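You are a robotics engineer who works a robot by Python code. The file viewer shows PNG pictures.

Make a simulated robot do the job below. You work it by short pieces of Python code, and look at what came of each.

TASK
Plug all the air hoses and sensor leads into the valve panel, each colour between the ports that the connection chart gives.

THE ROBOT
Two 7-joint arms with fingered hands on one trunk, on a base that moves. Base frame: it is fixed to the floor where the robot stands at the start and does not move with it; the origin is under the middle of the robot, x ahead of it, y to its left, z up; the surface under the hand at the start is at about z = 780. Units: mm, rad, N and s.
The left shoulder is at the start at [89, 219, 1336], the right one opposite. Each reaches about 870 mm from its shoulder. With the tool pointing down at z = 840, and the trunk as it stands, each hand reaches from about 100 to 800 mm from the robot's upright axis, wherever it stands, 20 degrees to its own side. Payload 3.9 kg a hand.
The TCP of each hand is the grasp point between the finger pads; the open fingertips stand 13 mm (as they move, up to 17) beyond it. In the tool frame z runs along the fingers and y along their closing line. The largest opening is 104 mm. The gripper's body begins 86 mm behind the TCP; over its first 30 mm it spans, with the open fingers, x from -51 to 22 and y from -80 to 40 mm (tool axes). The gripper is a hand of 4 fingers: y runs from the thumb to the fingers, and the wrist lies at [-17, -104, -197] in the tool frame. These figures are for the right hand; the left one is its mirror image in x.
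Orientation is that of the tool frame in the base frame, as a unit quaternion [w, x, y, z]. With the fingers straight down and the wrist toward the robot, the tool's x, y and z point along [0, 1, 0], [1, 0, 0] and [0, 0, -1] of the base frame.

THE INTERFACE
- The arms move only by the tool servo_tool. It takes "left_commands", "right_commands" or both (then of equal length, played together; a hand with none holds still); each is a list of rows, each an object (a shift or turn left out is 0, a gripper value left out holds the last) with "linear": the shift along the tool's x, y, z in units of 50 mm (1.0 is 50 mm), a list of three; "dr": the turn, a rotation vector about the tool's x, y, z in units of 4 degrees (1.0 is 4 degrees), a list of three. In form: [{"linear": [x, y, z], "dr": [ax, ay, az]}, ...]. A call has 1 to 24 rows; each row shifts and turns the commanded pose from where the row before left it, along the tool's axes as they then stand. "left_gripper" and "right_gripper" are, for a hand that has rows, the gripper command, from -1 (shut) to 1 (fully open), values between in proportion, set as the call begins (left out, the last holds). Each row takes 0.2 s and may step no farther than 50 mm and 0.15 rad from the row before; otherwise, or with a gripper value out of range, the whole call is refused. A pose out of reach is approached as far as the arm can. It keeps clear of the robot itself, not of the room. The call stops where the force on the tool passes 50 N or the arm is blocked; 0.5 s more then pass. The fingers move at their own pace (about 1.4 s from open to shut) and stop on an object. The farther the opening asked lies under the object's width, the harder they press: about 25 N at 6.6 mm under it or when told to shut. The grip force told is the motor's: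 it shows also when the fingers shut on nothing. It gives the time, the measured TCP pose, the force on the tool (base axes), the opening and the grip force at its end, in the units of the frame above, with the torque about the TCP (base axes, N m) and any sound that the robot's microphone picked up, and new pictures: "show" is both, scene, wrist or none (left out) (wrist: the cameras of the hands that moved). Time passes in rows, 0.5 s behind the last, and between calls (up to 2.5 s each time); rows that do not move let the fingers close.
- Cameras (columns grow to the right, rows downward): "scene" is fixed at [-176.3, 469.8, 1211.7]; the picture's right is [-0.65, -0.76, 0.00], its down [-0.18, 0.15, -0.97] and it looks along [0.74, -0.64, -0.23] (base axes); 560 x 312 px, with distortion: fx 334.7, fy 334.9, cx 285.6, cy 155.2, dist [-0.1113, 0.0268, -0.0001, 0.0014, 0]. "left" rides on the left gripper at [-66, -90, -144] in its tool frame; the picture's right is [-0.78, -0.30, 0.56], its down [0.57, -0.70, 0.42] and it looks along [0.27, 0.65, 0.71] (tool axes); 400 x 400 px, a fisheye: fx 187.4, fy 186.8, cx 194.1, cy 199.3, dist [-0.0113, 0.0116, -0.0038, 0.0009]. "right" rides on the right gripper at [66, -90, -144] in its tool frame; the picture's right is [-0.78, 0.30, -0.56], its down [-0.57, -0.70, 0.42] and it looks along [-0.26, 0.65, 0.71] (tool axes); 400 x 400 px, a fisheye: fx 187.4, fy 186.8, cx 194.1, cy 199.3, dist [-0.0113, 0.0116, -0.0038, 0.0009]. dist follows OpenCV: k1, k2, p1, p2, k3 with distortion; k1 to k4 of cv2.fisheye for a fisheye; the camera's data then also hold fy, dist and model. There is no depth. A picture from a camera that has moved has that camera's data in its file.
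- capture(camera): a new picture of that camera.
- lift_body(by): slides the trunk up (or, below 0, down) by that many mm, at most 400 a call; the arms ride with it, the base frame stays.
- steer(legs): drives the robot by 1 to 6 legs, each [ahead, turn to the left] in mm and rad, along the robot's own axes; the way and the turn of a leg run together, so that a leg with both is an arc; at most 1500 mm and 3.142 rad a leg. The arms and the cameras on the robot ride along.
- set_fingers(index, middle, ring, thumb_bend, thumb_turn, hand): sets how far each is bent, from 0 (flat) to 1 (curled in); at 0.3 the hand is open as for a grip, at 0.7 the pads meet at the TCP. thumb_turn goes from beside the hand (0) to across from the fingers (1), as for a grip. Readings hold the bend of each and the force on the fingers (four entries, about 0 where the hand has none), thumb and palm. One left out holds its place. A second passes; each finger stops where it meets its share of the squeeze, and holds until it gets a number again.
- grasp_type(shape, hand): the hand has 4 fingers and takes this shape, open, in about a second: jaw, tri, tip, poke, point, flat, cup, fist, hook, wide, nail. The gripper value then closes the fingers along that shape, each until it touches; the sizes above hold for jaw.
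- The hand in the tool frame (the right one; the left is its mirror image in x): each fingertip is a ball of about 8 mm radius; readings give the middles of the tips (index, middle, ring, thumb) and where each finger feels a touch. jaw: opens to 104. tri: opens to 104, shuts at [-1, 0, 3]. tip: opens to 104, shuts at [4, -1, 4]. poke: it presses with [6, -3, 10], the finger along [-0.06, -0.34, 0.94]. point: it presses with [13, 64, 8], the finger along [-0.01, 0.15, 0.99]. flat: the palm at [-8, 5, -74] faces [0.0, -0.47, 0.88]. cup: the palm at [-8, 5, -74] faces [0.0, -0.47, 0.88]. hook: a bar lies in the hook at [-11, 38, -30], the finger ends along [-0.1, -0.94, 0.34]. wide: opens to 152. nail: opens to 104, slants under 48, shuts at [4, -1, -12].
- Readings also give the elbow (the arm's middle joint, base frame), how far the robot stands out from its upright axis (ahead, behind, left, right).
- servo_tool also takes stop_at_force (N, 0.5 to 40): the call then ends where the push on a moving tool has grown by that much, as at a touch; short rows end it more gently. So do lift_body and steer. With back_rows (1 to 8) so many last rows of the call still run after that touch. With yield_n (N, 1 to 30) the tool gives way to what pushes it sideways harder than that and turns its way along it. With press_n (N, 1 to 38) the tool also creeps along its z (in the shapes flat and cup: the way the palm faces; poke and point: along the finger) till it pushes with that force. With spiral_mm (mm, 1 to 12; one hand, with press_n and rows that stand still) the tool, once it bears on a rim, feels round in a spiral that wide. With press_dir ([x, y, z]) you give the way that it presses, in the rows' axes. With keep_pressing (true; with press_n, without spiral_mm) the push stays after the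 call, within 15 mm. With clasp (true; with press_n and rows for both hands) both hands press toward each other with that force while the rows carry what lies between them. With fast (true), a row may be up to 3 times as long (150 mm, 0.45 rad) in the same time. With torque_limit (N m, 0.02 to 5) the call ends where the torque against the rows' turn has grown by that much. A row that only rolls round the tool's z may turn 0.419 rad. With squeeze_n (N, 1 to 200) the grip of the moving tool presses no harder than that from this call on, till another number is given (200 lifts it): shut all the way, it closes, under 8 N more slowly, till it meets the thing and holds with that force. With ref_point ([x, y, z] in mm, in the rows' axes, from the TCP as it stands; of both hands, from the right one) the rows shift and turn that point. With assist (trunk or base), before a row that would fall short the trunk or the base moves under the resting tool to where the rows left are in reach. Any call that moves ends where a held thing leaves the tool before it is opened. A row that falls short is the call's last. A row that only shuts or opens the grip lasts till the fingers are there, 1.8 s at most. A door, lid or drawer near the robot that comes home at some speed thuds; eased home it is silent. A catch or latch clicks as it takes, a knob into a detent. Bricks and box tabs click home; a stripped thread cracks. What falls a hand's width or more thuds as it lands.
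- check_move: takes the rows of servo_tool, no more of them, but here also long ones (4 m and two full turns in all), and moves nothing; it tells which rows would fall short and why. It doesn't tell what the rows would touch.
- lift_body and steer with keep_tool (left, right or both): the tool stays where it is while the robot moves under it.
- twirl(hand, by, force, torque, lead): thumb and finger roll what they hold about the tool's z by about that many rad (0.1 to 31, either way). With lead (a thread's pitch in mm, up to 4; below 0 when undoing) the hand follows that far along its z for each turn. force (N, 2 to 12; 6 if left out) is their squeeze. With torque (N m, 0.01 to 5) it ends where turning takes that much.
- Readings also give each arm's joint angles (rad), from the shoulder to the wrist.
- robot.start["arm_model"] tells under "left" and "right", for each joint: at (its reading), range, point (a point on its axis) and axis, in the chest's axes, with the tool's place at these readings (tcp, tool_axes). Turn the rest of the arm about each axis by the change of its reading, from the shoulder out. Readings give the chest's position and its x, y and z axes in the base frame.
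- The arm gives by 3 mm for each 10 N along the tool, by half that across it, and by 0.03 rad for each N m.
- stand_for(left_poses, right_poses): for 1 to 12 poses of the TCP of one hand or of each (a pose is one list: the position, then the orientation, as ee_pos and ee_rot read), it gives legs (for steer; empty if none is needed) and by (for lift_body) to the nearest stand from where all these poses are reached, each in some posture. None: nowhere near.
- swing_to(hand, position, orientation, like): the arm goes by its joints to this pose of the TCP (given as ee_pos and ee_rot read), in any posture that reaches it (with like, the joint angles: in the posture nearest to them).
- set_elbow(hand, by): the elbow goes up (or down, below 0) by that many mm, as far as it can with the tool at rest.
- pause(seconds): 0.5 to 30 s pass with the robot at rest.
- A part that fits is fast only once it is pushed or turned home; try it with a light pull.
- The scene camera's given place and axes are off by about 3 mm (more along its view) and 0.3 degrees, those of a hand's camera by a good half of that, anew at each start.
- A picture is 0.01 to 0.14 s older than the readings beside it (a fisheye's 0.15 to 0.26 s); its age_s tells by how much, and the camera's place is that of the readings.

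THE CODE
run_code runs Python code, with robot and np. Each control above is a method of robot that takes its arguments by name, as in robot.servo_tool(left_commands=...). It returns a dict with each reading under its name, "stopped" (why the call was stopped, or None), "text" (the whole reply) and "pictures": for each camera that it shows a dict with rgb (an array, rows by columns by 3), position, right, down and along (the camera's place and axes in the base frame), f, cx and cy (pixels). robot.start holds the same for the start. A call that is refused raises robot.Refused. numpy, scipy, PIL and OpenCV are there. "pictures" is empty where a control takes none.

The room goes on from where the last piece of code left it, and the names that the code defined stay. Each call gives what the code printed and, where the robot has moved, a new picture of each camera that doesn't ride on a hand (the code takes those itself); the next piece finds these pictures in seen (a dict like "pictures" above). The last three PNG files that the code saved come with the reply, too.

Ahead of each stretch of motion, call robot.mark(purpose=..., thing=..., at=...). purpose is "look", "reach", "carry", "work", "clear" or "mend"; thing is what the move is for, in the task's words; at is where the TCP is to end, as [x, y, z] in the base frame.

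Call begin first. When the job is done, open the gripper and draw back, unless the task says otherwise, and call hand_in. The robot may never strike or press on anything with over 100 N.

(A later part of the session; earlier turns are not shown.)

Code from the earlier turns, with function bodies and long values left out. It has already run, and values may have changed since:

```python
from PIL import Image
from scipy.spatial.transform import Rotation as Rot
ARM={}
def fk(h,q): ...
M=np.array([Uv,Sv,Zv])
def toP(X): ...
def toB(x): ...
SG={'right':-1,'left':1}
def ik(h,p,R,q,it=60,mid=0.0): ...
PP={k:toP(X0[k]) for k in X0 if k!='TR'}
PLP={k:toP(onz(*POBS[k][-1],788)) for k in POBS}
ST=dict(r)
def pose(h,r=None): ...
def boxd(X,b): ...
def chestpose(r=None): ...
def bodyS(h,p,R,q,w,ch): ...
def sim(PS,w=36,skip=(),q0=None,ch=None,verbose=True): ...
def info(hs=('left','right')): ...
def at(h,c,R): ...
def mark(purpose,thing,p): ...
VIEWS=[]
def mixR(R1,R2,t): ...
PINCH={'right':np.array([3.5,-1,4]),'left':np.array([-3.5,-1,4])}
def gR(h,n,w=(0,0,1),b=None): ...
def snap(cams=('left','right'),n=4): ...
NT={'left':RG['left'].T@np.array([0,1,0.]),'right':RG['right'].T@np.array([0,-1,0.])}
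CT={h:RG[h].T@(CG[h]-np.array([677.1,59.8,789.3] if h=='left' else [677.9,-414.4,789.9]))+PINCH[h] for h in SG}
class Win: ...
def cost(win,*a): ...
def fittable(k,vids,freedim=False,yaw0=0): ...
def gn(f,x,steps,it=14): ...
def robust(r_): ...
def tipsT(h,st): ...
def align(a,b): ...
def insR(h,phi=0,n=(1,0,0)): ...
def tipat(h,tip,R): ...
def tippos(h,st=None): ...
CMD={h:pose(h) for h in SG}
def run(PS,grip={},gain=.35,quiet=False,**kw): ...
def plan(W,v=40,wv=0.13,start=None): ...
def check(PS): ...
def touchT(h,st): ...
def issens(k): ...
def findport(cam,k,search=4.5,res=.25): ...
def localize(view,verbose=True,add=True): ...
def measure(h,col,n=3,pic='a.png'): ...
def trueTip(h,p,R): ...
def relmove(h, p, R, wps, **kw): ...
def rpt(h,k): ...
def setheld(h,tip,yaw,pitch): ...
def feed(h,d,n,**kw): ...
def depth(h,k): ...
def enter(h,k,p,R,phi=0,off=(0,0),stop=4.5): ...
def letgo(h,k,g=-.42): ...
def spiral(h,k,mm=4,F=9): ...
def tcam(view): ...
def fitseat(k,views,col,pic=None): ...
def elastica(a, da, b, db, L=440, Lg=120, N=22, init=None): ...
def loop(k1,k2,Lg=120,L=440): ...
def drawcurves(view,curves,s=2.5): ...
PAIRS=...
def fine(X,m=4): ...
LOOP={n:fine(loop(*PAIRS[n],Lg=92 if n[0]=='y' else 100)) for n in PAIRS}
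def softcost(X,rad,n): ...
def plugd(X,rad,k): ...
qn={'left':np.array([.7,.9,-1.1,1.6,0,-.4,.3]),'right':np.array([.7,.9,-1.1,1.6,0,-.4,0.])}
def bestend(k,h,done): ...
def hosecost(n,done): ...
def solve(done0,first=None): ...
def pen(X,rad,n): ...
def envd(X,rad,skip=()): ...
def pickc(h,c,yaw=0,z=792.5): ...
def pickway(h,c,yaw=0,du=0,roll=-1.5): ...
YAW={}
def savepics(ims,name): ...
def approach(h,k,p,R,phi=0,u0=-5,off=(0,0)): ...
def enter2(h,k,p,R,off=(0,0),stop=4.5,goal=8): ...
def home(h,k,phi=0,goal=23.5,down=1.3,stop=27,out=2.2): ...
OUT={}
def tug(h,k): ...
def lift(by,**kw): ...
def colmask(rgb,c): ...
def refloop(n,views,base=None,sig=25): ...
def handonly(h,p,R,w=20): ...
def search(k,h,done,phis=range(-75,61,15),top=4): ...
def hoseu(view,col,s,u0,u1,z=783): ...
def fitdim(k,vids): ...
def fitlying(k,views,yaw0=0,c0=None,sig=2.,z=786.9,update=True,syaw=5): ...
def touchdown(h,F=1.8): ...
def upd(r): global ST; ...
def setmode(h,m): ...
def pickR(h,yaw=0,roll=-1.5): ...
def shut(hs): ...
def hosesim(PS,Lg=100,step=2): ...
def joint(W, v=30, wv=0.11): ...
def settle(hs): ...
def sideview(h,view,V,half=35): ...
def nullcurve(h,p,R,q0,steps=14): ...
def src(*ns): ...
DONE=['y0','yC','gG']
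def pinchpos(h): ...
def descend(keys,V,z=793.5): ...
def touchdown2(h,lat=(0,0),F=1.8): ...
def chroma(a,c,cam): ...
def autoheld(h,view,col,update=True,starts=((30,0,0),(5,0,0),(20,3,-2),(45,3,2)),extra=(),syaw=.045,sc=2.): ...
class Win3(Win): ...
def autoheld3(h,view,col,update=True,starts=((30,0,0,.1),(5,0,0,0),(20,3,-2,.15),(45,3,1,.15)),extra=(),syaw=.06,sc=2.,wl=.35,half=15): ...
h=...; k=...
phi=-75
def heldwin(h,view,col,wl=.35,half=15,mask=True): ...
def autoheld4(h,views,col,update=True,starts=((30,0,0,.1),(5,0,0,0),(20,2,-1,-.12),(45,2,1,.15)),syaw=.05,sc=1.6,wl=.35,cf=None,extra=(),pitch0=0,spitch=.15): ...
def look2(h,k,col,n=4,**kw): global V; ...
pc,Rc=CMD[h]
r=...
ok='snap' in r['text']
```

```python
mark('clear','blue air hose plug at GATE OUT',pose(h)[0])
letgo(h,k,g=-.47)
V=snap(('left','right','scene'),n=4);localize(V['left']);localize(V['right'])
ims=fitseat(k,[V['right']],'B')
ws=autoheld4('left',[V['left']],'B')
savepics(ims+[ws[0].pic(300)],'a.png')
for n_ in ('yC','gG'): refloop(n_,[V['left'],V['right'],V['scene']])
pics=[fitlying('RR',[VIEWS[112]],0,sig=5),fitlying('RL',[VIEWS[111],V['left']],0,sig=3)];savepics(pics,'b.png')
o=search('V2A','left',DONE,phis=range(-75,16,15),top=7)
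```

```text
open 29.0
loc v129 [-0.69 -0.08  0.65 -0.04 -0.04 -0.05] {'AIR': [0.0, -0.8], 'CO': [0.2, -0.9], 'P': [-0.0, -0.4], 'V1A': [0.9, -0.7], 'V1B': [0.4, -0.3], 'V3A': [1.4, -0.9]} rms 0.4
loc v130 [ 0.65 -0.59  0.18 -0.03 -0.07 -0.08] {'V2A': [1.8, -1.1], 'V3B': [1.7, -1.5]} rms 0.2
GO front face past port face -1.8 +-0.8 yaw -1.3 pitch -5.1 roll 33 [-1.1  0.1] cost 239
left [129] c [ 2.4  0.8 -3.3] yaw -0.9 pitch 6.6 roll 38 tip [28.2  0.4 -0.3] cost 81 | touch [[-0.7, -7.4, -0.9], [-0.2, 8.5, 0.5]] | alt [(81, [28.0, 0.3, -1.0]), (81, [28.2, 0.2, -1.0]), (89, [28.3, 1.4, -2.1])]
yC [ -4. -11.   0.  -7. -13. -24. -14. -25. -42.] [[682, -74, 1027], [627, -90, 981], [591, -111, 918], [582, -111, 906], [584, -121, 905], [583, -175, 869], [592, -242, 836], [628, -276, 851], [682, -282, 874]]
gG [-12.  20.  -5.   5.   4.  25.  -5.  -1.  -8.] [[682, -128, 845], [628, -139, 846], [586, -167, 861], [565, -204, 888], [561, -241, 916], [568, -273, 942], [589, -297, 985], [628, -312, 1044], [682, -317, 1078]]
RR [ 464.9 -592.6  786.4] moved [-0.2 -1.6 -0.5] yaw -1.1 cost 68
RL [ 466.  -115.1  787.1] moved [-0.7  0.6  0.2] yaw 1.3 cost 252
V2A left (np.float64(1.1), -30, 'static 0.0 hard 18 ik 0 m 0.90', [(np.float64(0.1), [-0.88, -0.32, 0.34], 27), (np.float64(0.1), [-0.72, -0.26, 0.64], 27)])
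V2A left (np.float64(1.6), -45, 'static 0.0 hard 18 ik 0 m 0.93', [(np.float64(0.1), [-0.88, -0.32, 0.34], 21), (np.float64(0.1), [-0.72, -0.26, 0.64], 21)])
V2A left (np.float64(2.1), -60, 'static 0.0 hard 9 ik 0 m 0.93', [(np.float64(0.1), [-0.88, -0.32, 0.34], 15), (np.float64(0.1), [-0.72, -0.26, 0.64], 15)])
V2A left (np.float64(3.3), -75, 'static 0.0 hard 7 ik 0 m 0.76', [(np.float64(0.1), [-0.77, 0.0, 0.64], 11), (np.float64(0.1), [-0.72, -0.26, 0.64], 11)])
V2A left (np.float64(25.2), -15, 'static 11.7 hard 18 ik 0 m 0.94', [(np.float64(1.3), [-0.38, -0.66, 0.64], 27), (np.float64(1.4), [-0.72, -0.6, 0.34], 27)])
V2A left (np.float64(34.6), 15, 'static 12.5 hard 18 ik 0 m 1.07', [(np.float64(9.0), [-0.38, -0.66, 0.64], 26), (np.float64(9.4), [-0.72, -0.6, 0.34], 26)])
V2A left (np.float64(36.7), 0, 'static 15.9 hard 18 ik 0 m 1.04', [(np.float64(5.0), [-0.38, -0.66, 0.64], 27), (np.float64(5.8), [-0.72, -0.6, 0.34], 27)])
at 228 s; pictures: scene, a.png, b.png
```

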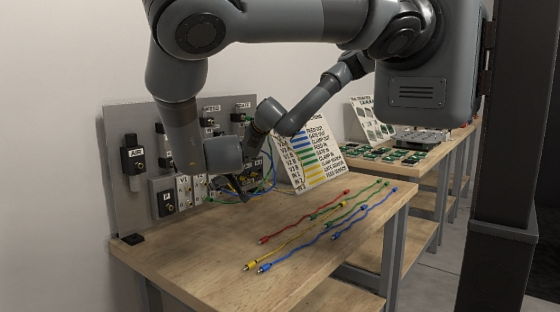

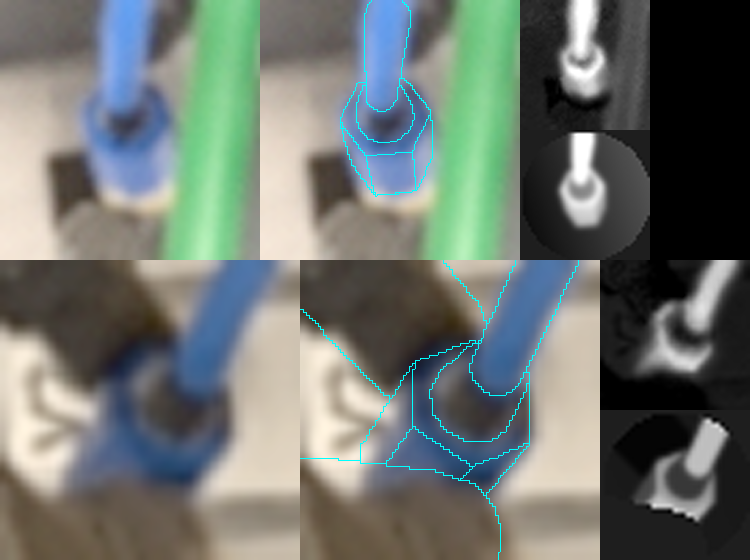

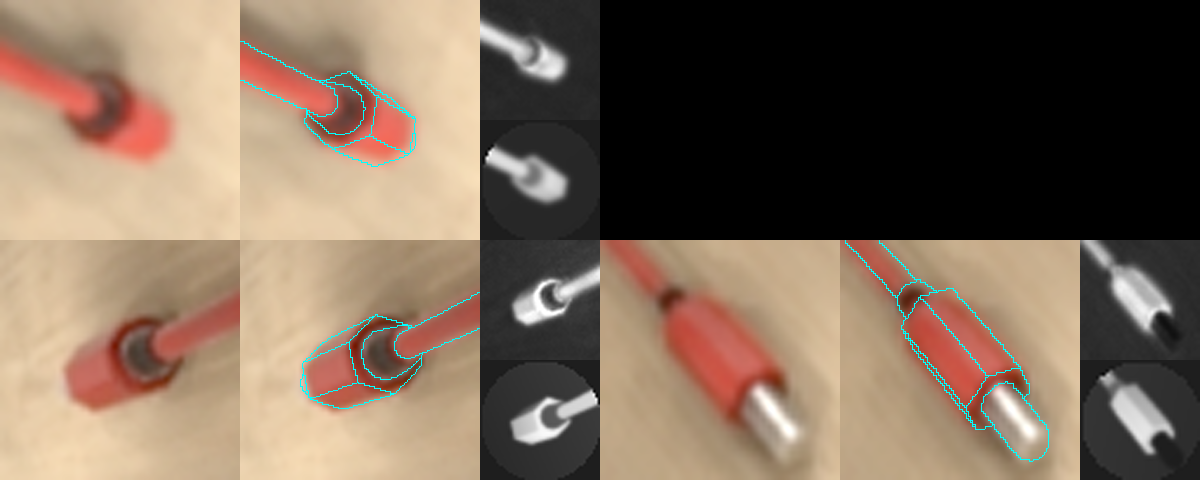

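```python
def setloop(n,x):
    X0_=fine(loop(*PAIRS[n],Lg=92 if n[0]=='y' else 100));t=np.linspace(0,1,len(X0_));Bs=np.array([np.sin(np.pi*t)*np.sin(np.pi*t*j) for j in (1,2,3)]).T
    LOOP[n]=X0_+Bs@np.array(x,float).reshape(3,3)
setloop('yC',[2,-49,2,-8,14,-9,-6,-12,-4]);setloop('y0',[20,-8,-30,0,10,25,0,0,0]);print(LOOP['y0'][::11].round().tolist())
Rl0,Rr0=CMD['left'][1],CMD['right'][1];phi=-38;Rl1=insR('left',phi);A=PP['V2A']
hr=pickway('right',PLP['RR'],YAW['RR'])[0];g=pinchpos('right')
Wl=[at('left',[558,-40,942],Rl0),at('left',[552,-45,955],Rl0),at('left',[545,-70,990],mixR(Rl0,Rl1,.25)),at('left',[552,-150,985],mixR(Rl0,Rl1,.8)),at('left',[615,-160,930],Rl1),tipat('left',A+[-22,-4,4],Rl1),tipat('left',A+[-8,0,0],Rl1)]
Wr=[at('right',g+[-14,24,5],Rr0),at('right',[615,-240,1020],Rr0),at('right',[555,-300,1065],mixR(Rr0,hr[1],.2)),at('right',[530,-450,1020],mixR(Rr0,hr[1],.55)),at('right',[490,-550,920],mixR(Rr0,hr[1],.88)),(hr[0]+[3,4,22],hr[1]),hr]
PS=joint({'left':Wl,'right':Wr},v=34,wv=.12)
sim({'left':PS['left']},w=12,skip=('V2A',));sim(PS,w=29,skip=('V2A',));t=check(PS)
```

```text
[[682.0, -339.0, 874.0], [635.0, -338.0, 857.0], [594.0, -345.0, 833.0], [554.0, -369.0, 832.0], [544.0, -393.0, 860.0], [564.0, -399.0, 897.0], [595.0, -390.0, 946.0], [633.0, -374.0, 1000.0], [682.0, -365.0, 1027.0]]
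left n 23 ikerr 0 margin (np.float64(0.22), 10, 4) q [ 1.48  0.69 -2.13  1.67  0.31 -0.64  0.41] [('~yC', (24.8, 20, 16)), ('V2B', (27.7, 22, 0)), ('~gG', (32.5, 19, 9)), ('V3A', (36.1, 22, 36))]
arm-arm (-21, 18)
left n 23 ikerr 0 margin (np.float64(0.22), 10, 4) q [ 1.48  0.69 -2.13  1.67  0.31 -0.64  0.41] [('~yC', (22.7, 20, 16)), ('V2B', (26.3, 22, 0)), ('~gG', (31.6, 19, 8)), ('V3A', (36.1, 22, 36))]
right n 23 ikerr 0 margin (np.float64(0.09), 10, 6) q [ 0.55  1.11 -1.68  1.94 -0.16 -1.73  1.61] [('GO', (8.6, 0, 10)), ('~gG', (22.5, 0, 18)), ('Gcyl', (26.1, 0, 0)), ('table', (33.8, 22, 10))]
arm-arm (67, 4)
check: every row is in reach
at 231 s; pictures: scene
```

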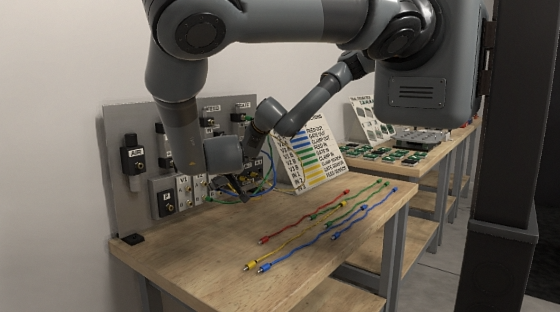

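```python
h='left';k='V2A'
mark('carry','blue air hose, second plug to V2 A',Wl[-1][0])
r=run(PS,grip={'right':-.5});info()
p,R=look2(h,k,'B')
```

```text
left end err [0.8 0.5 0.2] [-0.36 -0.31  0.05]
right end err [ 1.1 -2.4  0.3] [-0.02  0.07  0.04]
left pinch [ 677.9 -130.8  893.9] F [ 0.4 -0.2 -0.4] w 9.8 gf 10.7 tips [-7.1, 8.5, 4.1] [0.3, -13.5, 2.1] ff [8.3, 0.0, 0.1, 0.1, 8.7, 0.0] q [ 1.48  0.7  -2.13  1.66  0.29 -0.64  0.41]
right pinch [ 466.2 -584.4  825.3] F [-0.5  0.4 -0.1] w 28.0 gf 0.0 tips [8.7, 20.0, 3.9] [0.0, -22.2, 2.2] ff [0.0, 0.0, 0.1, 0.1, 0.0, 0.0] q [ 0.56  1.12 -1.69  1.94 -0.16 -1.72  1.61]
loc v132 [ 0.12 -0.37 -0.68 -0.06  0.05  0.03] {'CO': [0.5, 1.0], 'P': [0.3, 0.9], 'V1B': [0.4, 1.0], 'V3B': [0.3, 0.3]} rms 0.3
left [132] c [ 3.   1.7 -4.3] yaw -2.0 pitch 11.8 roll 54 tip [28.5  0.8  1. ] cost 106 | touch [[-0.7, -5.8, -1.9], [-0.2, 6.7, -0.7]] | alt [(106, [28.6, 0.5, 0.7]), (197, [26.0, 4.1, -8.6]), (198, [25.7, 4.0, -8.6])]
tip-port [-6.7 -0.3  0.9] [ 0.995 -0.069  0.065]
at 237 s; pictures: scene, a.png
```

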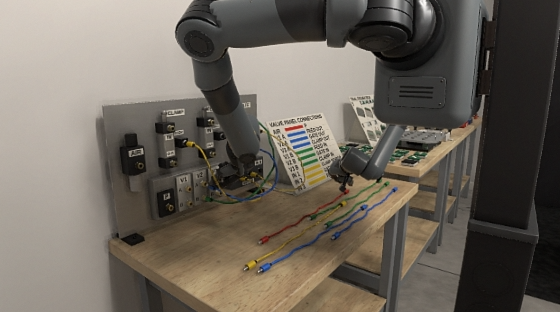

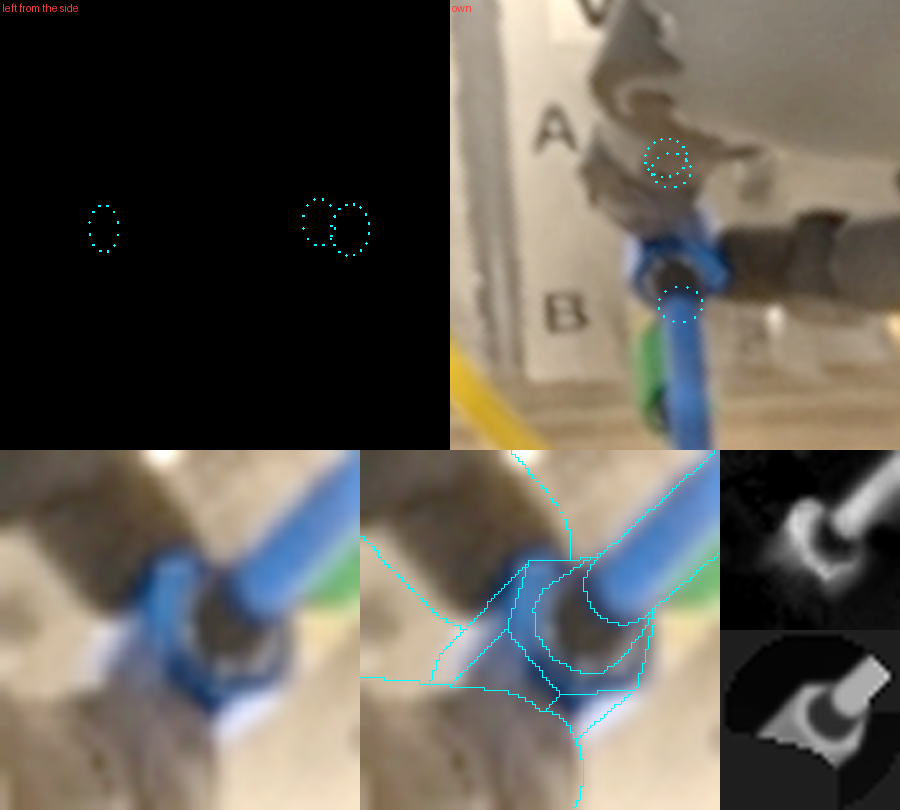

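```python
def enter3(h,k,p,R,phi,off=(0,0),stop=4.5,goal=8,frac=1.):
    R2=mixR(R,insR(h,phi),frac);t,n=trueTip(h,p,R);d=t-PP[k];pc,Rc=CMD[h];Re=Rc@R.T;o=np.array([0,off[0],off[1]])
    ang=Rot.from_matrix(R2@R.T).magnitude();u1=max(min(d[0]+2,-4),d[0]);m=int(max(1,np.ceil(max(ang/.04,np.linalg.norm(d[1:]-o[1:])/1.5))))
    wp=[tipat(h,PP[k]+d+(o+[u1,0,0]-d)*(i+1)/m,mixR(R,R2,(i+1)/m)) for i in range(m)]
    n_=int(np.ceil((goal-u1)/2.2));wp+=[tipat(h,PP[k]+o+[u1+(goal-u1)*(i+1)/n_,0,0],R2) for i in range(n_)]
    r=run({h:[(pc+(a-p),Re@b) for a,b in wp]},gain=0,quiet=True,stop_at_force=stop);rpt(h,k)
    return depth(h,k)>4 and toP(ST[h+'_force'])[0]>-3.5
mark('work','blue air hose plug into V2 A',tipat(h,PP[k]+[13,0,0],insR(h,phi))[0])
ok=enter3(h,k,p,R,phi,frac=.8);print('in',ok)
if ok:
    ok=home(h,k,phi,down=1.6);print('snap',ok)
    if ok: print('held',tug(h,k))
```

```text
>> stopped in row 8 (left hand): the force on the tool changed by as much as was asked; the commanded pose now lies on the row's line, as far along as the tool got
left tip-port (reading) [3.5 0.9 0.7] n [ 1.    -0.015  0.009] F [-3.6  0.6  0.8] T [ 0.02 -0.    0.  ] gf 18.7 ff [14.6, 0.0, 0.1, 0.0, 15.3, 0.0] touch [[-7.0, 3.6, 4.1], None, None, [-2.3, -8.2, 4.3]]
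in False
at 239 s; pictures: scene
```

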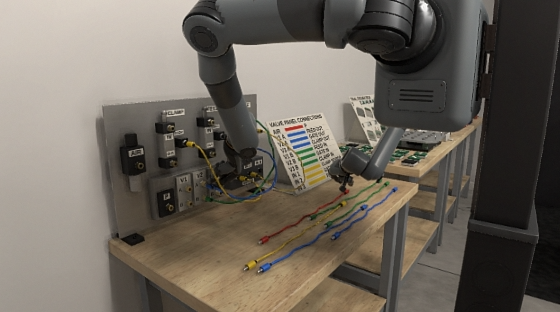

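```python
p,R=look2(h,k,'B',starts=((50,0,0,.2),(20,0,0,.1),(35,2,-1,.3)));info([h])
```

```text
loc v134 [ 0.71 -0.59  0.62  0.02 -0.03 -0.05] {'P': [1.2, -1.3], 'V1A': [0.9, -1.2], 'V1B': [1.0, -1.3], 'V3B': [0.3, -1.2]} rms 0.2
left [134] c [ 1.3  1.3 -3.8] yaw -1.3 pitch 17.6 roll 67 tip [26.   0.7  4.1] cost 126 | touch [[-1.0, -5.2, -1.6], [0.4, 7.4, -0.6]] | alt [(127, [26.2, 0.9, 3.8]), (128, [27.4, 1.9, 4.8])]
tip-port [ 2.5 -2.   3.9] [ 0.993 -0.069  0.097]
left pinch [ 688.5 -131.5  894.5] F [-3.6  0.6  0.8] w 8.8 gf 18.7 tips [-7.1, 8.5, 4.1] [1.0, -11.3, 1.3] ff [14.6, 0.0, 0.1, 0.0, 15.3, 0.0] q [ 1.55  0.64 -2.16  1.62  0.49 -0.61  0.36]
at 239 s; pictures: a.png
```

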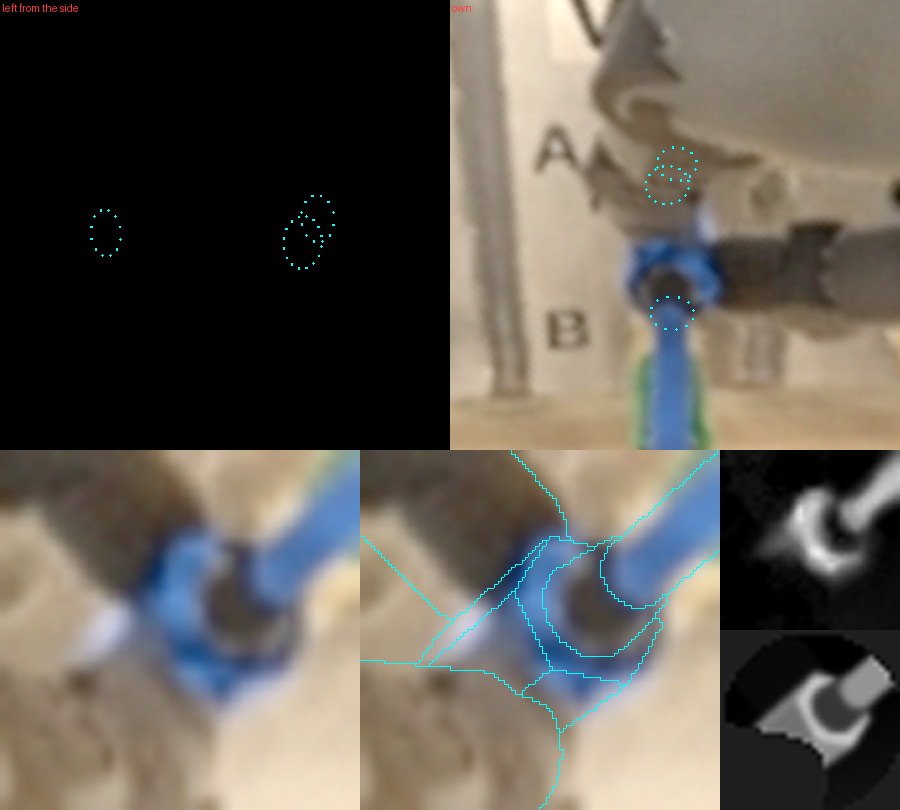

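```python
d0=depth(h,k);r=feed(h,[4.5,.6,-1.2],3,stop_at_force=4);rpt(h,k);print(d0,depth(h,k))
p,R=look2(h,k,'B',starts=((50,0,0,.2),(20,0,0,.1),(35,2,-1,.3)))
```

```text
>> stopped in row 3 (left hand): the force on the tool changed by as much as was asked; the commanded pose now lies on the row's line, as far along as the tool got
left tip-port (reading) [ 4.3 -2.6  2.6] n [ 0.993 -0.065  0.099] F [-3.4  1.4  2.2] T [-0.   -0.01  0.11] gf 24.8 ff [19.4, 0.1, 0.0, 0.1, 20.3, 0.0] touch [[-7.4, 2.7, 3.8], None, None, [-0.3, -7.5, 3.0]]
1.7551336775700292 4.335614424919072
loc v136 [-0.04 -0.61 -0.14  0.    0.01 -0.03] {'P': [0.6, 0.1], 'V1A': [0.7, 0.1], 'V1B': [0.6, 0.2], 'V3B': [0.7, 0.3]} rms 0.1
left [136] c [ 4.5  3.2 -5.2] yaw -4.6 pitch 14.1 roll 50 tip [29.6  1.2  1.1] cost 109 | touch [[-1.7, -4.4, -1.9], [0.9, 7.2, 1.8]] | alt [(187, [26.3, 3.5, -6.0]), (193, [26.6, 3.6, -5.8])]
tip-port [ 7.2 -0.5  0. ] [ 0.997 -0.072  0.016]
at 240 s; pictures: scene, a.png
```

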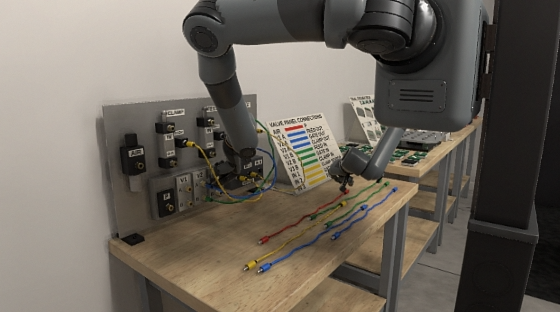

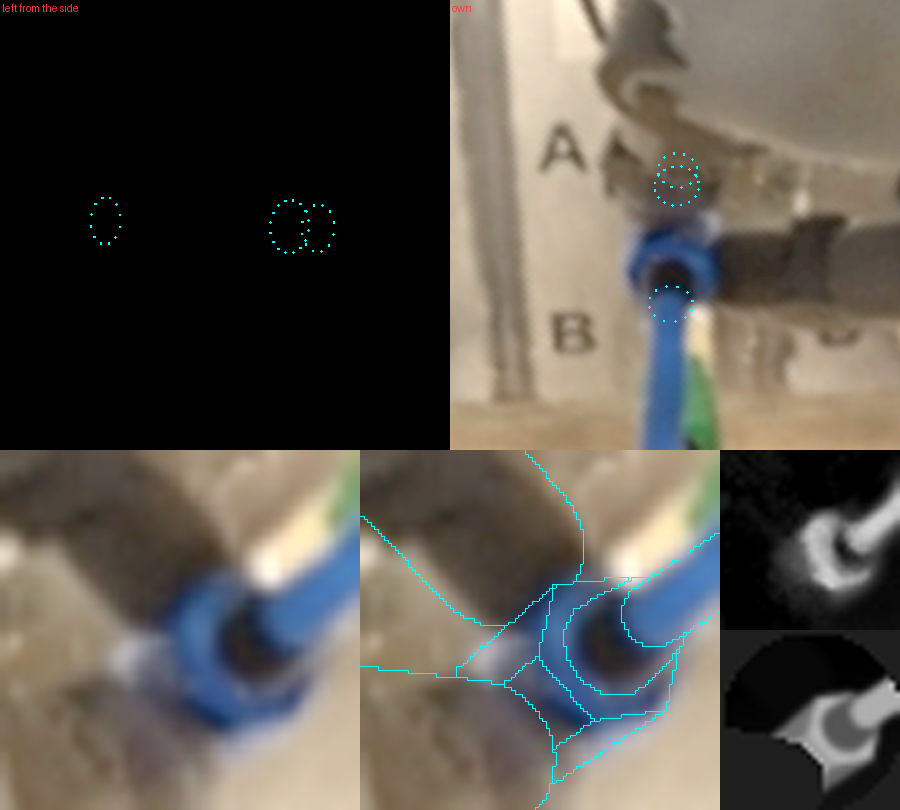

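```python
def regrip(h,k,p,R,phi,u=-20.5,g=-.6):
    w_=np.array([0,SG[h]*np.sin(np.radians(phi)),np.cos(np.radians(phi))])
    F=toP(ST[h+'_force']);d=PP[k]+[u,0,0]-.5*w_-(p+R@PINCH[h])+F*np.array([.4,.25,.25]);pc,Rc=CMD[h];print('shift',d.round(1))
    run({h:[(pc,Rc),(pc+d*.3,Rc),(pc+d*.8,Rc),(pc+d,Rc)]},grip={h:g},gain=0,quiet=True);info([h])
    v=snap((h,),n=2)[h];p,R=localize(v);print('pinch-port',(p+R@PINCH[h]-PP[k]).round(1));return v,p,R
mark('mend','blue air hose plug at V2 A: grip anew on its axis',at(h,PP[k]+[-20,0,0],R)[0])
v,p,R=regrip(h,k,p,R,phi)
savepics(fitseat(k,[v],'B'),'a.png')
```

```text
shift [ 0.2  5.6 -2. ]
left pinch [ 691.8 -125.8  892. ] F [-0.2 -1.  -0.1] w 22.7 gf 0.1 tips [-8.1, 17.2, 4.0] [0.4, -18.7, 3.1] ff [0.0, 0.1, 0.0, 0.0, 0.1, 0.1] q [ 1.54  0.65 -2.16  1.61  0.48 -0.6   0.36]
loc v138 [ 0.19 -1.64  0.06  0.06  0.05 -0.03] {'CO': [2.1, -0.2], 'P': [1.6, -0.3], 'V1A': [1.7, -0.3], 'V1B': [1.7, -0.1]} rms 0.2
pinch-port [-21.    1.    0.6]
V2A front face past port face -8.4 +-0.8 yaw -4.0 pitch -1.2 roll 29 [0.2 0.1] cost 241
at 243 s; pictures: scene, a.png
```

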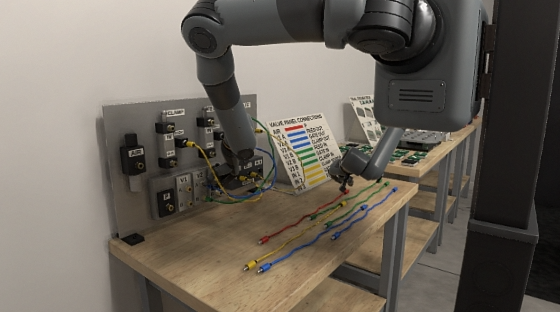

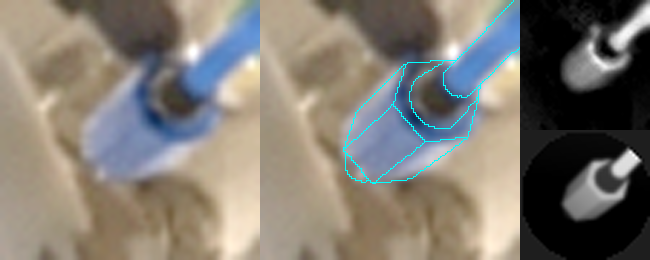

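```python
def regripped(h,k,tipu=26.):
    shut([h]);p1,R1=pose(h);CT[h]=PINCH[h]+R1.T@np.array([tipu-26,0,0]);NT[h]=R1.T@np.array([1.,0,0]);rpt(h,k)
    t=touchT(h,ST);print('touch rel port',None if t is None else ((p1+t@R1.T)-PP[k]).round(1).tolist())
    return t is not None and np.linalg.norm(t[0]-t[1])>12.3
ok=regripped(h,k,26.5)
if ok:
    mark('work','blue air hose plug into V2 A',at(h,PP[k]+[-14,0,0],R)[0])
    ok=home(h,k,phi,down=.6);print('snap',ok)
    if ok: print('held',tug(h,k))
```

```text
left pinch [ 691.8 -124.7  892.4] F [-1.5  0.8  0.4] w 10.2 gf 25.6 tips [-8.4, 11.0, 4.2] [1.7, -11.8, 1.6] ff [21.3, 0.0, 0.0, 0.0, 22.8, 0.1] q [ 1.54  0.65 -2.16  1.61  0.48 -0.6   0.36]
left touch [[-6.1, 6.8, 4.2], None, None, [0.9, -7.0, 0.8]]
left tip-port (reading) [5.3 3.7 0.9] n [ 1. -0.  0.] F [-1.5  0.8  0.4] T [-0.04 -0.03  0.07] gf 25.6 ff [21.3, 0.0, 0.0, 0.0, 22.8, 0.1] touch [[-6.1, 6.8, 4.2], None, None, [0.9, -7.0, 0.8]]
touch rel port [[-20.9, -2.3, -4.5], [-20.6, 6.7, 8.6]]
>> heard: snap
left tip-port (reading) [13.9  1.4 -0.5] n [ 1.    -0.005 -0.01 ] F [-16.4   1.   -0.2] T [0.02 0.04 0.02] gf 24.5 ff [24.9, 0.0, 0.0, 0.0, 24.9, 0.0] touch [[-7.2, 7.4, 4.4], None, None, [-1.1, -6.9, 1.2]]
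snap True
left tip-port (reading) [12.2  1.8  1.4] n [ 1.    -0.002 -0.001] F [2.6 1.  0.7] T [-0.03 -0.06  0.03] gf 25.7 ff [21.6, 0.1, 0.1, 0.1, 22.2, 0.0] touch [[-5.9, 6.7, 4.1], None, None, [0.1, -6.2, 2.2]]
held True
at 248 s; pictures: scene
```

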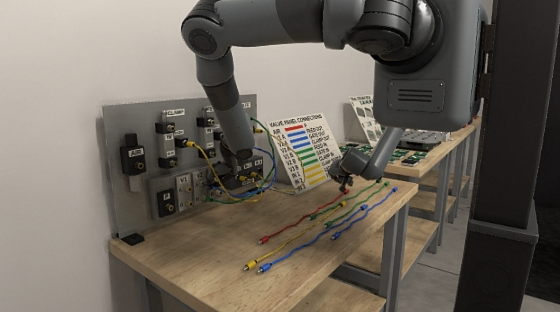

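```python
mark('clear','blue air hose plug at V2 A',pose(h)[0])
letgo(h,k,g=-.47);DONE=['y0','yC','gG','bG']
V=snap(('left','right','scene'),n=4);localize(V['left']);localize(V['right'])
ims=fitseat(k,[V['left']],'B')
for n_ in ('bG','gG'): refloop(n_,[V['left'],V['scene']])
COL={'y':(255,0,0),'g':(0,255,255),'b':(255,0,255),'r':(255,255,0)}
def showloops(V,cams=('left',),name='a.png',thin=2):
    C=[(LOOP[n][::thin],COL[n[0]]) for n in DONE]
    a=np.array(drawcurves(V['scene'],C,4))[280:960,380:1300]
    b=[np.array(drawcurves(V[c],C,1.7)) for c in cams]
    Image.fromarray(np.hstack([a]+b)).save(name)
showloops(V);pics=[fitlying('RR',[V['right']],YAW['RR'],sig=3)];savepics(ims+pics,'b.png')
```

```text
open 27.0
loc v139 [-0.17 -0.94  0.24  0.02  0.02 -0.03] {'P': [0.7, -0.2], 'V1A': [1.1, -0.3], 'V1B': [0.9, -0.0], 'V3B': [1.2, 0.1]} rms 0.2
loc v140 [0. 0. 0. 0. 0. 0.] {} rms 0.0
V2A front face past port face -2.6 +-0.7 yaw -2.6 pitch -3.4 roll 24 [0.1 0.5] cost 214
bG [-32.  42.  79.   0.  10.  -3.   3.  -3.   8.] [[682, -128, 891], [628, -127, 887], [578, -131, 884], [538, -158, 887], [524, -209, 905], [543, -263, 936], [581, -299, 960], [628, -315, 971], [682, -317, 978]]
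gG [-8.  9. -3. 12.  1. 14. -5.  2. -2.] [[682, -128, 845], [630, -141, 845], [593, -173, 857], [574, -216, 881], [566, -255, 912], [567, -282, 949], [586, -299, 997], [627, -312, 1049], [682, -317, 1078]]
RR [ 465.2 -592.2  786.5] moved [ 0.3  0.4 -0.4] yaw 0.1 cost 72
at 249 s; pictures: scene, a.png, b.png
```

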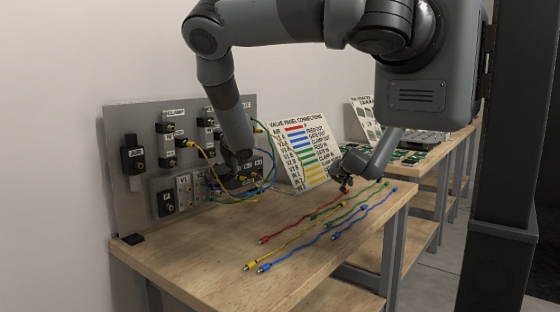

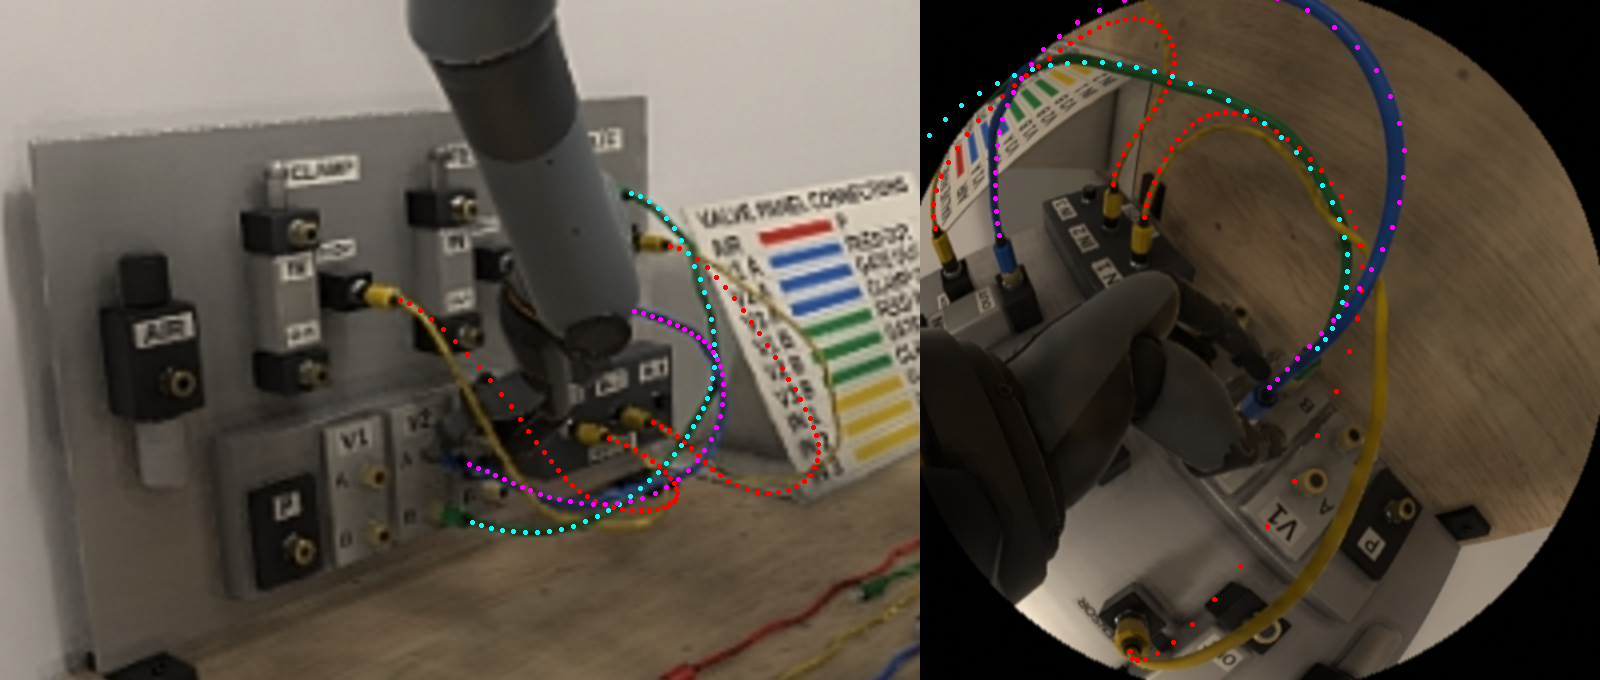

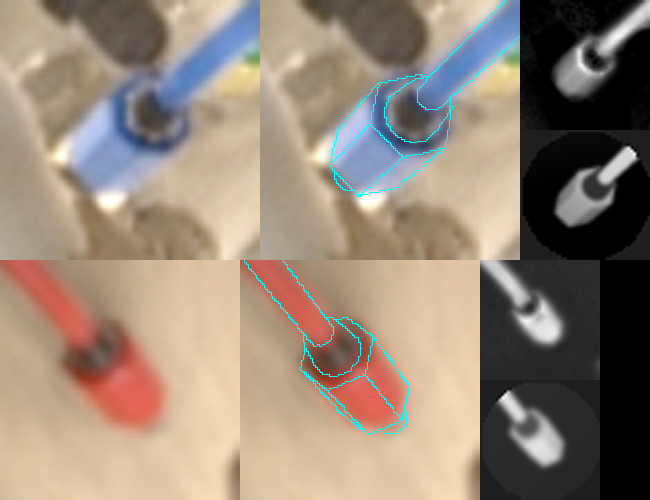

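```python
refloop('yC',[V['left'],V['scene']])
for k_,h_ in [('AIR','left'),('P','right')]: search(k_,h_,DONE,phis=range(-45,16,15),top=4)
Rl0=CMD['left'][1];g=pinchpos('left');hl=pickway('left',PLP['RL'],YAW['RL'],du=-3)[0]
Wl=[at('left',g+[-20,-12,17],Rl0),at('left',[600,-165,960],Rl0),at('left',[505,-140,965],mixR(Rl0,hl[1],.4)),at('left',[455,-122,890],mixR(Rl0,hl[1],.88)),hl]
PS=joint({'left':Wl},v=36,wv=.12);sim(PS,w=27);t=check(PS)
```

```text
yC [ 18. -22.  -3.  -5.  19.  -0.  -9.  -3.   0.] [[682, -74, 1027], [633, -76, 1001], [606, -84, 954], [601, -107, 904], [601, -153, 860], [598, -212, 836], [604, -259, 839], [633, -278, 859], [682, -282, 874]]
AIR left (np.float64(0.0), 0, 'static 0.0 hard 18 ik 0 m 0.94', [(np.float64(0.0), [-1.0, 0.0, 0.0], 27), (np.float64(0.0), [-0.94, -0.34, 0.0], 27)])
AIR left (np.float64(0.5), -15, 'static 0.0 hard 18 ik 0 m 0.80', [(np.float64(0.0), [-1.0, 0.0, 0.0], 27), (np.float64(0.0), [-0.94, -0.34, 0.0], 27)])
AIR left (np.float64(0.5), 15, 'static 0.0 hard 18 ik 0 m 1.07', [(np.float64(0.0), [-1.0, 0.0, 0.0], 27), (np.float64(0.0), [-0.94, -0.34, 0.0], 27)])
AIR left (np.float64(1.0), -30, 'static 0.0 hard 18 ik 0 m 0.63', [(np.float64(0.0), [-1.0, 0.0, 0.0], 27), (np.float64(0.0), [-0.94, -0.34, 0.0], 27)])
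P right (np.float64(1.0), -30, 'static 0.0 hard 18 ik 6 m 0.00', [(np.float64(0.0), [-1.0, 0.0, 0.0], 27), (np.float64(0.0), [-0.94, -0.34, 0.0], 27)])
P right (np.float64(1.5), -45, 'static 0.0 hard 18 ik 91 m 0.00', [(np.float64(0.0), [-1.0, 0.0, 0.0], 27), (np.float64(0.0), [-0.94, -0.34, 0.0], 27)])
P right (np.float64(7.5), -15, 'static 3.5 hard 18 ik 0 m 0.27', [(np.float64(0.0), [-1.0, 0.0, 0.0], 27), (np.float64(0.0), [-0.94, -0.34, 0.0], 27)])
P right (np.float64(22.0), 0, 'static 10.5 hard 18 ik 0 m 0.34', [(np.float64(1.0), [-1.0, 0.0, 0.0], 27), (np.float64(1.1), [-0.94, 0.0, 0.34], 27)])
left n 18 ikerr 5 margin (np.float64(0.0), 13, 6) q [ 1.2   0.25 -2.12  1.73  0.67 -1.97  1.98] [('V2A', (5.7, 0, 0)), ('~bG', (13.3, 0, 0)), ('FO', (21.4, 0, 34)), ('mani', (23.1, 0, 36))]
arm-arm (55, 17)
check: every row is in reach
at 249 s; pictures: scene
```

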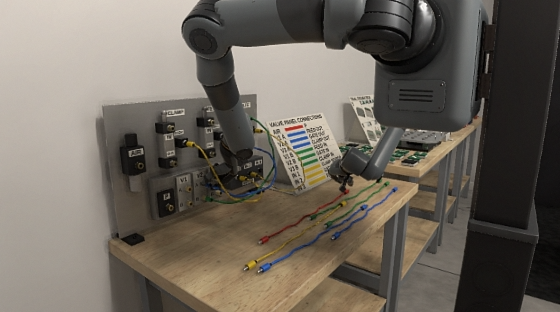

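```python
print(ARM['left']['rng'].round(2).tolist(),ARM['right']['rng'].round(2).tolist(),ST.get('trunk travel left (down, up)'))
def posture(h,p,R,dz=0,q0=None,skip=(),w=28):
    ch=chestpose();ch=(ch[0]+[0,0,dz],ch[1]);q,e,mg,_=ik(h,ch[1].T@(p-ch[0]),ch[1].T@R,qn[h] if q0 is None else q0,mid=.03)
    X,rad,nh=bodyS(h,p,R,q,w,ch);D=envd(X,rad,skip);Xc=(X-ch[0])@ch[1];dc=boxd(Xc,[-120,125,-150,150,-225,100])-rad;dc[nh:nh+3]=999;D['chest']=dc
    return q,'e%d m%.2f %s %s'%(e,mg,q.round(1).tolist(),sorted([(round(v.min()),k_,int(v.argmin())) for k_,v in D.items()])[:3])
for hh,kk,phs in [('right','P',(-15,-25,-35)),('right','AIR',(0,10)),('left','P',(0,)),('left','AIR',(0,-20))]:
    for ph in phs:
        for dz in (0,-70):
            R_=gR(hh,[1,0,0],[0,SG[hh]*np.sin(np.radians(ph)),np.cos(np.radians(ph))]);print(hh,kk,ph,dz,posture(hh,*at(hh,PP[kk]-[6,0,0],R_),dz,skip=(kk,))[1])
for key in ['RL','G2L','G3L','B3L','B2L','Y3L','G2R','G3R','B3R','B2R','Y3R']:
    hh='left' if key[-1]=='L' else 'right'
    for dz in (0,80): print(key,dz,posture(hh,*at(hh,pickc(hh,PLP[key]),pickR(hh)),dz,skip=('table',))[1])
```

```text
[[-1.15, 2.97], [-0.4, 2.57], [-2.57, 2.57], [0.03, 2.51], [-2.86, 2.86], [-2.01, 2.01], [-3.0, 3.0]] [[-1.15, 2.97], [-0.4, 2.57], [-2.57, 2.57], [0.03, 2.51], [-2.86, 2.86], [-2.01, 2.01], [-3.0, 3.0]] [-741.0, 199.0]
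right P -15 0 e0 m0.24 [1.1, -0.2, -1.8, 0.6, 0.1, -0.4, 0.5] [(-8, '~yC', 50), (10, 'mani', 0), (22, 'air', 36)]
right P -15 -70 e0 m0.42 [1.1, 0.0, -1.5, 0.9, 0.2, -0.6, 0.2] [(-8, '~yC', 50), (10, 'mani', 0), (22, 'air', 36)]
right P -25 0 e0 m0.08 [1.3, -0.3, -2.2, 0.4, 0.7, -0.4, 0.3] [(10, 'mani', 0), (12, '~yC', 50), (23, 'air', 36)]
right P -25 -70 e0 m0.33 [1.3, -0.1, -1.6, 0.9, 0.4, -0.7, 0.1] [(10, 'mani', 0), (12, '~yC', 50), (23, 'air', 36)]
right P -35 0 e131 m0.00 [1.2, -0.4, -2.6, 0.2, 1.5, -0.5, -0.1] [(10, 'mani', 0), (10, '~yC', 67), (27, 'air', 35)]
right P -35 -70 e0 m0.20 [1.4, -0.2, -1.8, 0.7, 0.7, -0.7, -0.1] [(10, 'mani', 0), (27, 'air', 35), (34, '~yC', 50)]
right AIR 0 0 e0 m0.32 [1.3, -0.1, -1.6, 0.8, 0.1, -0.5, 0.6] [(11, 'air', 0), (49, 'plate', 0), (61, 'mani', 10)]
right AIR 0 -70 e0 m0.42 [1.4, 0.0, -1.5, 1.0, 0.3, -0.6, 0.5] [(11, 'air', 0), (49, 'plate', 0), (61, 'mani', 10)]
right AIR 10 0 e0 m0.36 [1.2, -0.0, -1.5, 0.8, -0.3, -0.4, 1.0] [(11, 'air', 0), (44, '~yC', 67), (49, 'plate', 0)]
right AIR 10 -70 e0 m0.45 [1.3, 0.0, -1.4, 1.0, -0.0, -0.5, 0.7] [(11, 'air', 0), (49, 'plate', 0), (56, '~yC', 67)]
left P 0 0 e0 m1.24 [0.5, 0.9, -1.0, 1.3, -0.1, 0.3, 0.2] [(10, 'mani', 0), (32, 'V1A', 4), (32, 'V1B', 1)]
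left P 0 -70 e0 m1.01 [0.6, 1.1, -1.1, 1.5, -0.0, 0.2, 0.2] [(10, 'mani', 0), (32, 'V1A', 4), (32, 'V1B', 1)]
left AIR 0 0 e0 m0.97 [0.7, 1.3, -1.2, 1.5, 0.1, 0.3, 0.3] [(10, 'air', 0), (49, 'plate', 0), (63, 'Ccyl', 3)]
left AIR 0 -70 e0 m0.86 [0.9, 1.5, -1.3, 1.7, 0.1, 0.3, 0.4] [(10, 'air', 0), (49, 'plate', 0), (63, 'Ccyl', 3)]
left AIR -20 0 e0 m0.77 [1.2, 1.4, -1.7, 1.7, 0.3, 0.0, -0.0] [(10, 'air', 0), (49, 'plate', 0), (52, 'Ccyl', 36)]
left AIR -20 -70 e0 m0.55 [1.6, 1.5, -2.0, 1.9, 1.1, -0.1, -0.6] [(10, 'air', 0), (49, 'plate', 0), (52, 'Ccyl', 36)]
RL 0 e0 m0.40 [-0.0, 0.0, -0.9, 1.3, -1.1, -1.6, 1.0] [(-3, 'chest', 58), (35, '~bG', 29), (78, '~gG', 9)]
RL 80 e0 m0.40 [0.1, 0.0, -1.1, 1.0, -0.9, -1.6, 1.3] [(-6, 'chest', 58), (35, '~bG', 29), (78, '~gG', 9)]
G2L 0 e91 m0.00 [0.8, -0.4, -2.0, 0.6, 0.5, -1.9, 1.6] [(6, 'chest', 58), (60, '~y0', 8), (121, '~bG', 36)]
G2L 80 e210 m0.00 [0.9, -0.4, -2.6, 0.6, 1.1, -1.7, 1.8] [(9, 'chest', 58), (60, '~y0', 8), (121, '~bG', 36)]
G3L 0 e11 m0.00 [0.2, -0.4, -1.4, 0.7, -0.7, -1.9, 1.3] [(-77, 'chest', 58), (130, '~y0', 8), (159, '~bG', 36)]
G3L 80 e211 m0.00 [0.2, -0.4, -1.2, 0.2, -0.9, -1.7, 1.5] [(-76, 'chest', 58), (130, '~y0', 8), (159, '~bG', 36)]
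B3L 0 e0 m0.15 [-0.2, -0.3, -1.2, 1.1, -1.2, -1.8, 1.2] [(-60, 'chest', 58), (188, '~bG', 36), (192, '~y0', 9)]
B3L 80 e0 m0.09 [0.1, -0.3, -1.5, 0.7, -0.6, -1.9, 1.5] [(-72, 'chest', 58), (188, '~bG', 36), (192, '~y0', 9)]
B2L 0 e0 m0.55 [-0.4, 0.3, -0.8, 1.7, -1.2, -1.5, 1.0] [(53, 'chest', 58), (149, '~bG', 9), (195, '~yC', 9)]
B2L 80 e0 m0.58 [-0.3, 0.3, -0.9, 1.4, -1.2, -1.4, 1.2] [(50, 'chest', 58), (149, '~bG', 9), (195, '~yC', 9)]
Y3L 0 e0 m0.57 [-0.3, 0.3, -0.8, 1.6, -1.2, -1.4, 0.9] [(55, 'chest', 58), (127, '~bG', 44), (165, '~yC', 9)]
Y3L 80 e0 m0.60 [-0.2, 0.3, -0.9, 1.3, -1.1, -1.4, 1.2] [(53, 'chest', 58), (127, '~bG', 44), (165, '~yC', 9)]
G2R 0 e0 m0.58 [-0.6, 0.8, -0.3, 1.6, -0.8, -0.8, 1.2] [(145, 'chart', 0), (164, 'chest', 58), (293, '~y0', 53)]
G2R 80 e0 m0.74 [-0.4, 0.7, -0.3, 1.3, -1.1, -0.7, 1.4] [(145, 'chart', 0), (147, 'chest', 58), (293, '~y0', 53)]
G3R 0 e0 m0.49 [-0.7, 0.9, -0.3, 1.7, -0.9, -0.9, 1.3] [(172, 'chest', 58), (178, 'chart', 0), (309, '~y0', 53)]
G3R 80 e0 m0.65 [-0.5, 0.8, -0.4, 1.4, -1.1, -0.8, 1.5] [(151, 'chest', 58), (178, 'chart', 0), (309, '~y0', 53)]
B3R 0 e0 m0.49 [-0.7, 1.1, -0.6, 1.8, -0.8, -1.2, 1.5] [(195, 'chest', 52), (223, 'chart', 0), (320, '~y0', 44)]
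B3R 80 e0 m0.58 [-0.6, 0.8, -0.6, 1.5, -1.1, -1.0, 1.6] [(159, 'chest', 58), (223, 'chart', 0), (320, '~y0', 44)]
B2R 0 e0 m0.56 [-0.5, 0.4, -0.8, 1.8, -1.2, -1.4, 1.1] [(78, 'chest', 58), (160, '~y0', 9), (199, 'chart', 0)]
B2R 80 e0 m0.61 [-0.4, 0.4, -0.8, 1.5, -1.2, -1.4, 1.3] [(71, 'chest', 58), (160, '~y0', 9), (199, 'chart', 0)]
Y3R 0 e0 m0.58 [-0.3, 0.3, -0.7, 1.7, -1.1, -1.4, 1.0] [(61, 'chest', 58), (85, '~y0', 9), (135, 'chart', 0)]
Y3R 80 e0 m0.62 [-0.2, 0.3, -0.8, 1.4, -1.1, -1.4, 1.2] [(59, 'chest', 58), (85, '~y0', 9), (135, 'chart', 0)]
at 249 s; pictures: none, as the robot has not moved
```

```python
def swingsim(h,qa,qb,w=27,n=16,skip=(),other=None):
    ch=chestpose();worst={};o='left' if h=='right' else 'right';Xo,ro,_=bodyS(o,*(other[0] if other else pose(o)),np.array(other[1] if other else ST[o+'_joint angles']),30,ch);pts=[]
    for i in range(n+1):
        q=qa+(qb-qa)*i/n;p,R,_,_=fk(h,q);p,R=ch[0]+ch[1]@p,ch[1]@R;X,rad,nh=bodyS(h,p,R,q,w,ch);D=envd(X,rad,skip)
        Xc=(X-ch[0])@ch[1];dc=boxd(Xc,[-120,125,-150,150,-225,100])-rad;dc[nh:nh+3]=999;D['chest']=dc
        D['arm']=(np.linalg.norm(X[:,None]-Xo[None],axis=2)-ro[None]).min(1)-rad;pts.append((p+R@PINCH[h]).round().astype(int).tolist())
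        for k_,d in D.items():
            if k_ not in worst or d.min()<worst[k_][0]: worst[k_]=(round(float(d.min())),i,int(d.argmin()))
    print(sorted(worst.items(),key=lambda x:x[1][0])[:5],pts[::4])
def ikw(h,p,R,q0,mid=0.):
    ch=chestpose();q,e,mg,_=ik(h,ch[1].T@(p-ch[0]),ch[1].T@R,np.array(q0,float),mid=mid);print('ik e%.1f m%.2f'%(e,mg),q.round(2));return q
def swing(h,p,R,like):
    Rb=M.T@R;x,y,z,w=Rot.from_matrix(Rb).as_quat()
    r=upd(robot.swing_to(hand=h,position=toB(p).tolist(),orientation=[w,x,y,z],like=[float(a) for a in like]));pp,RR=pose(h)
    print('swing err',(pp-p).round(1),np.degrees(Rot.from_matrix(RR@R.T).as_rotvec()).round(2));CMD[h]=(p+.35*(pp-p),mixR(R,RR,.35));return r
W0=[at('left',g+[-20,-12,17],Rl0),at('left',[610,-165,955],Rl0),at('left',[520,-160,975],mixR(Rl0,hl[1],.25))]
PS=joint({'left':W0},v=36,wv=.12);q=sim(PS,w=27);t=check(PS)
hs=at('left',pickc('left',PLP['RL'],YAW['RL'],850)+[-6,-8,0],hl[1])
for q0 in ([.55,.15,-1.5,1.5,-.3,-1.8,1.3],[.3,.1,-1.2,1.5,-.7,-1.7,1.1]):
    qb=ikw('left',*hs,q0);swingsim('left',q['left'],qb)
print([ (k_,v) for k_,v in ST.items() if 'stand' in k_ or 'robot' in k_])
```

```text
left n 8 ikerr 0 margin (np.float64(0.25), 7, 4) q [ 1.62  0.71 -2.08  2.26  0.4  -1.39  0.88] [('V2A', (5.2, 0, 0)), ('~bG', (13.0, 0, 0)), ('FO', (21.3, 0, 34)), ('mani', (22.2, 0, 36))]
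arm-arm (171, 7)
check: every row is in reach
ik e1.4 m0.00 [ 0.36  0.29 -1.36  1.59 -0.54 -2.01  1.11]
[('~bG', (-11, 13, 2)), ('~gG', (22, 9, 6)), ('arm', (53, 12, 53)), ('chest', (55, 16, 58)), ('table', (59, 16, 10))] [[520, -160, 975], [530, -203, 951], [531, -212, 928], [514, -183, 894], [460, -126, 850]]
ik e0.0 m0.10 [ 0.21  0.22 -1.21  1.55 -0.75 -1.91  0.99]
[('~bG', (-7, 14, 4)), ('~gG', (13, 8, 2)), ('chest', (38, 16, 58)), ('arm', (40, 11, 53)), ('table', (59, 16, 10))] [[520, -160, 975], [528, -224, 954], [533, -240, 938], [520, -200, 904], [460, -126, 850]]
[('robot x, y, heading', [97.8, -216.1, 0.258]), ('stands out', [672.0, 235.0, 371.0, 537.0])]
at 249 s; pictures: scene
```

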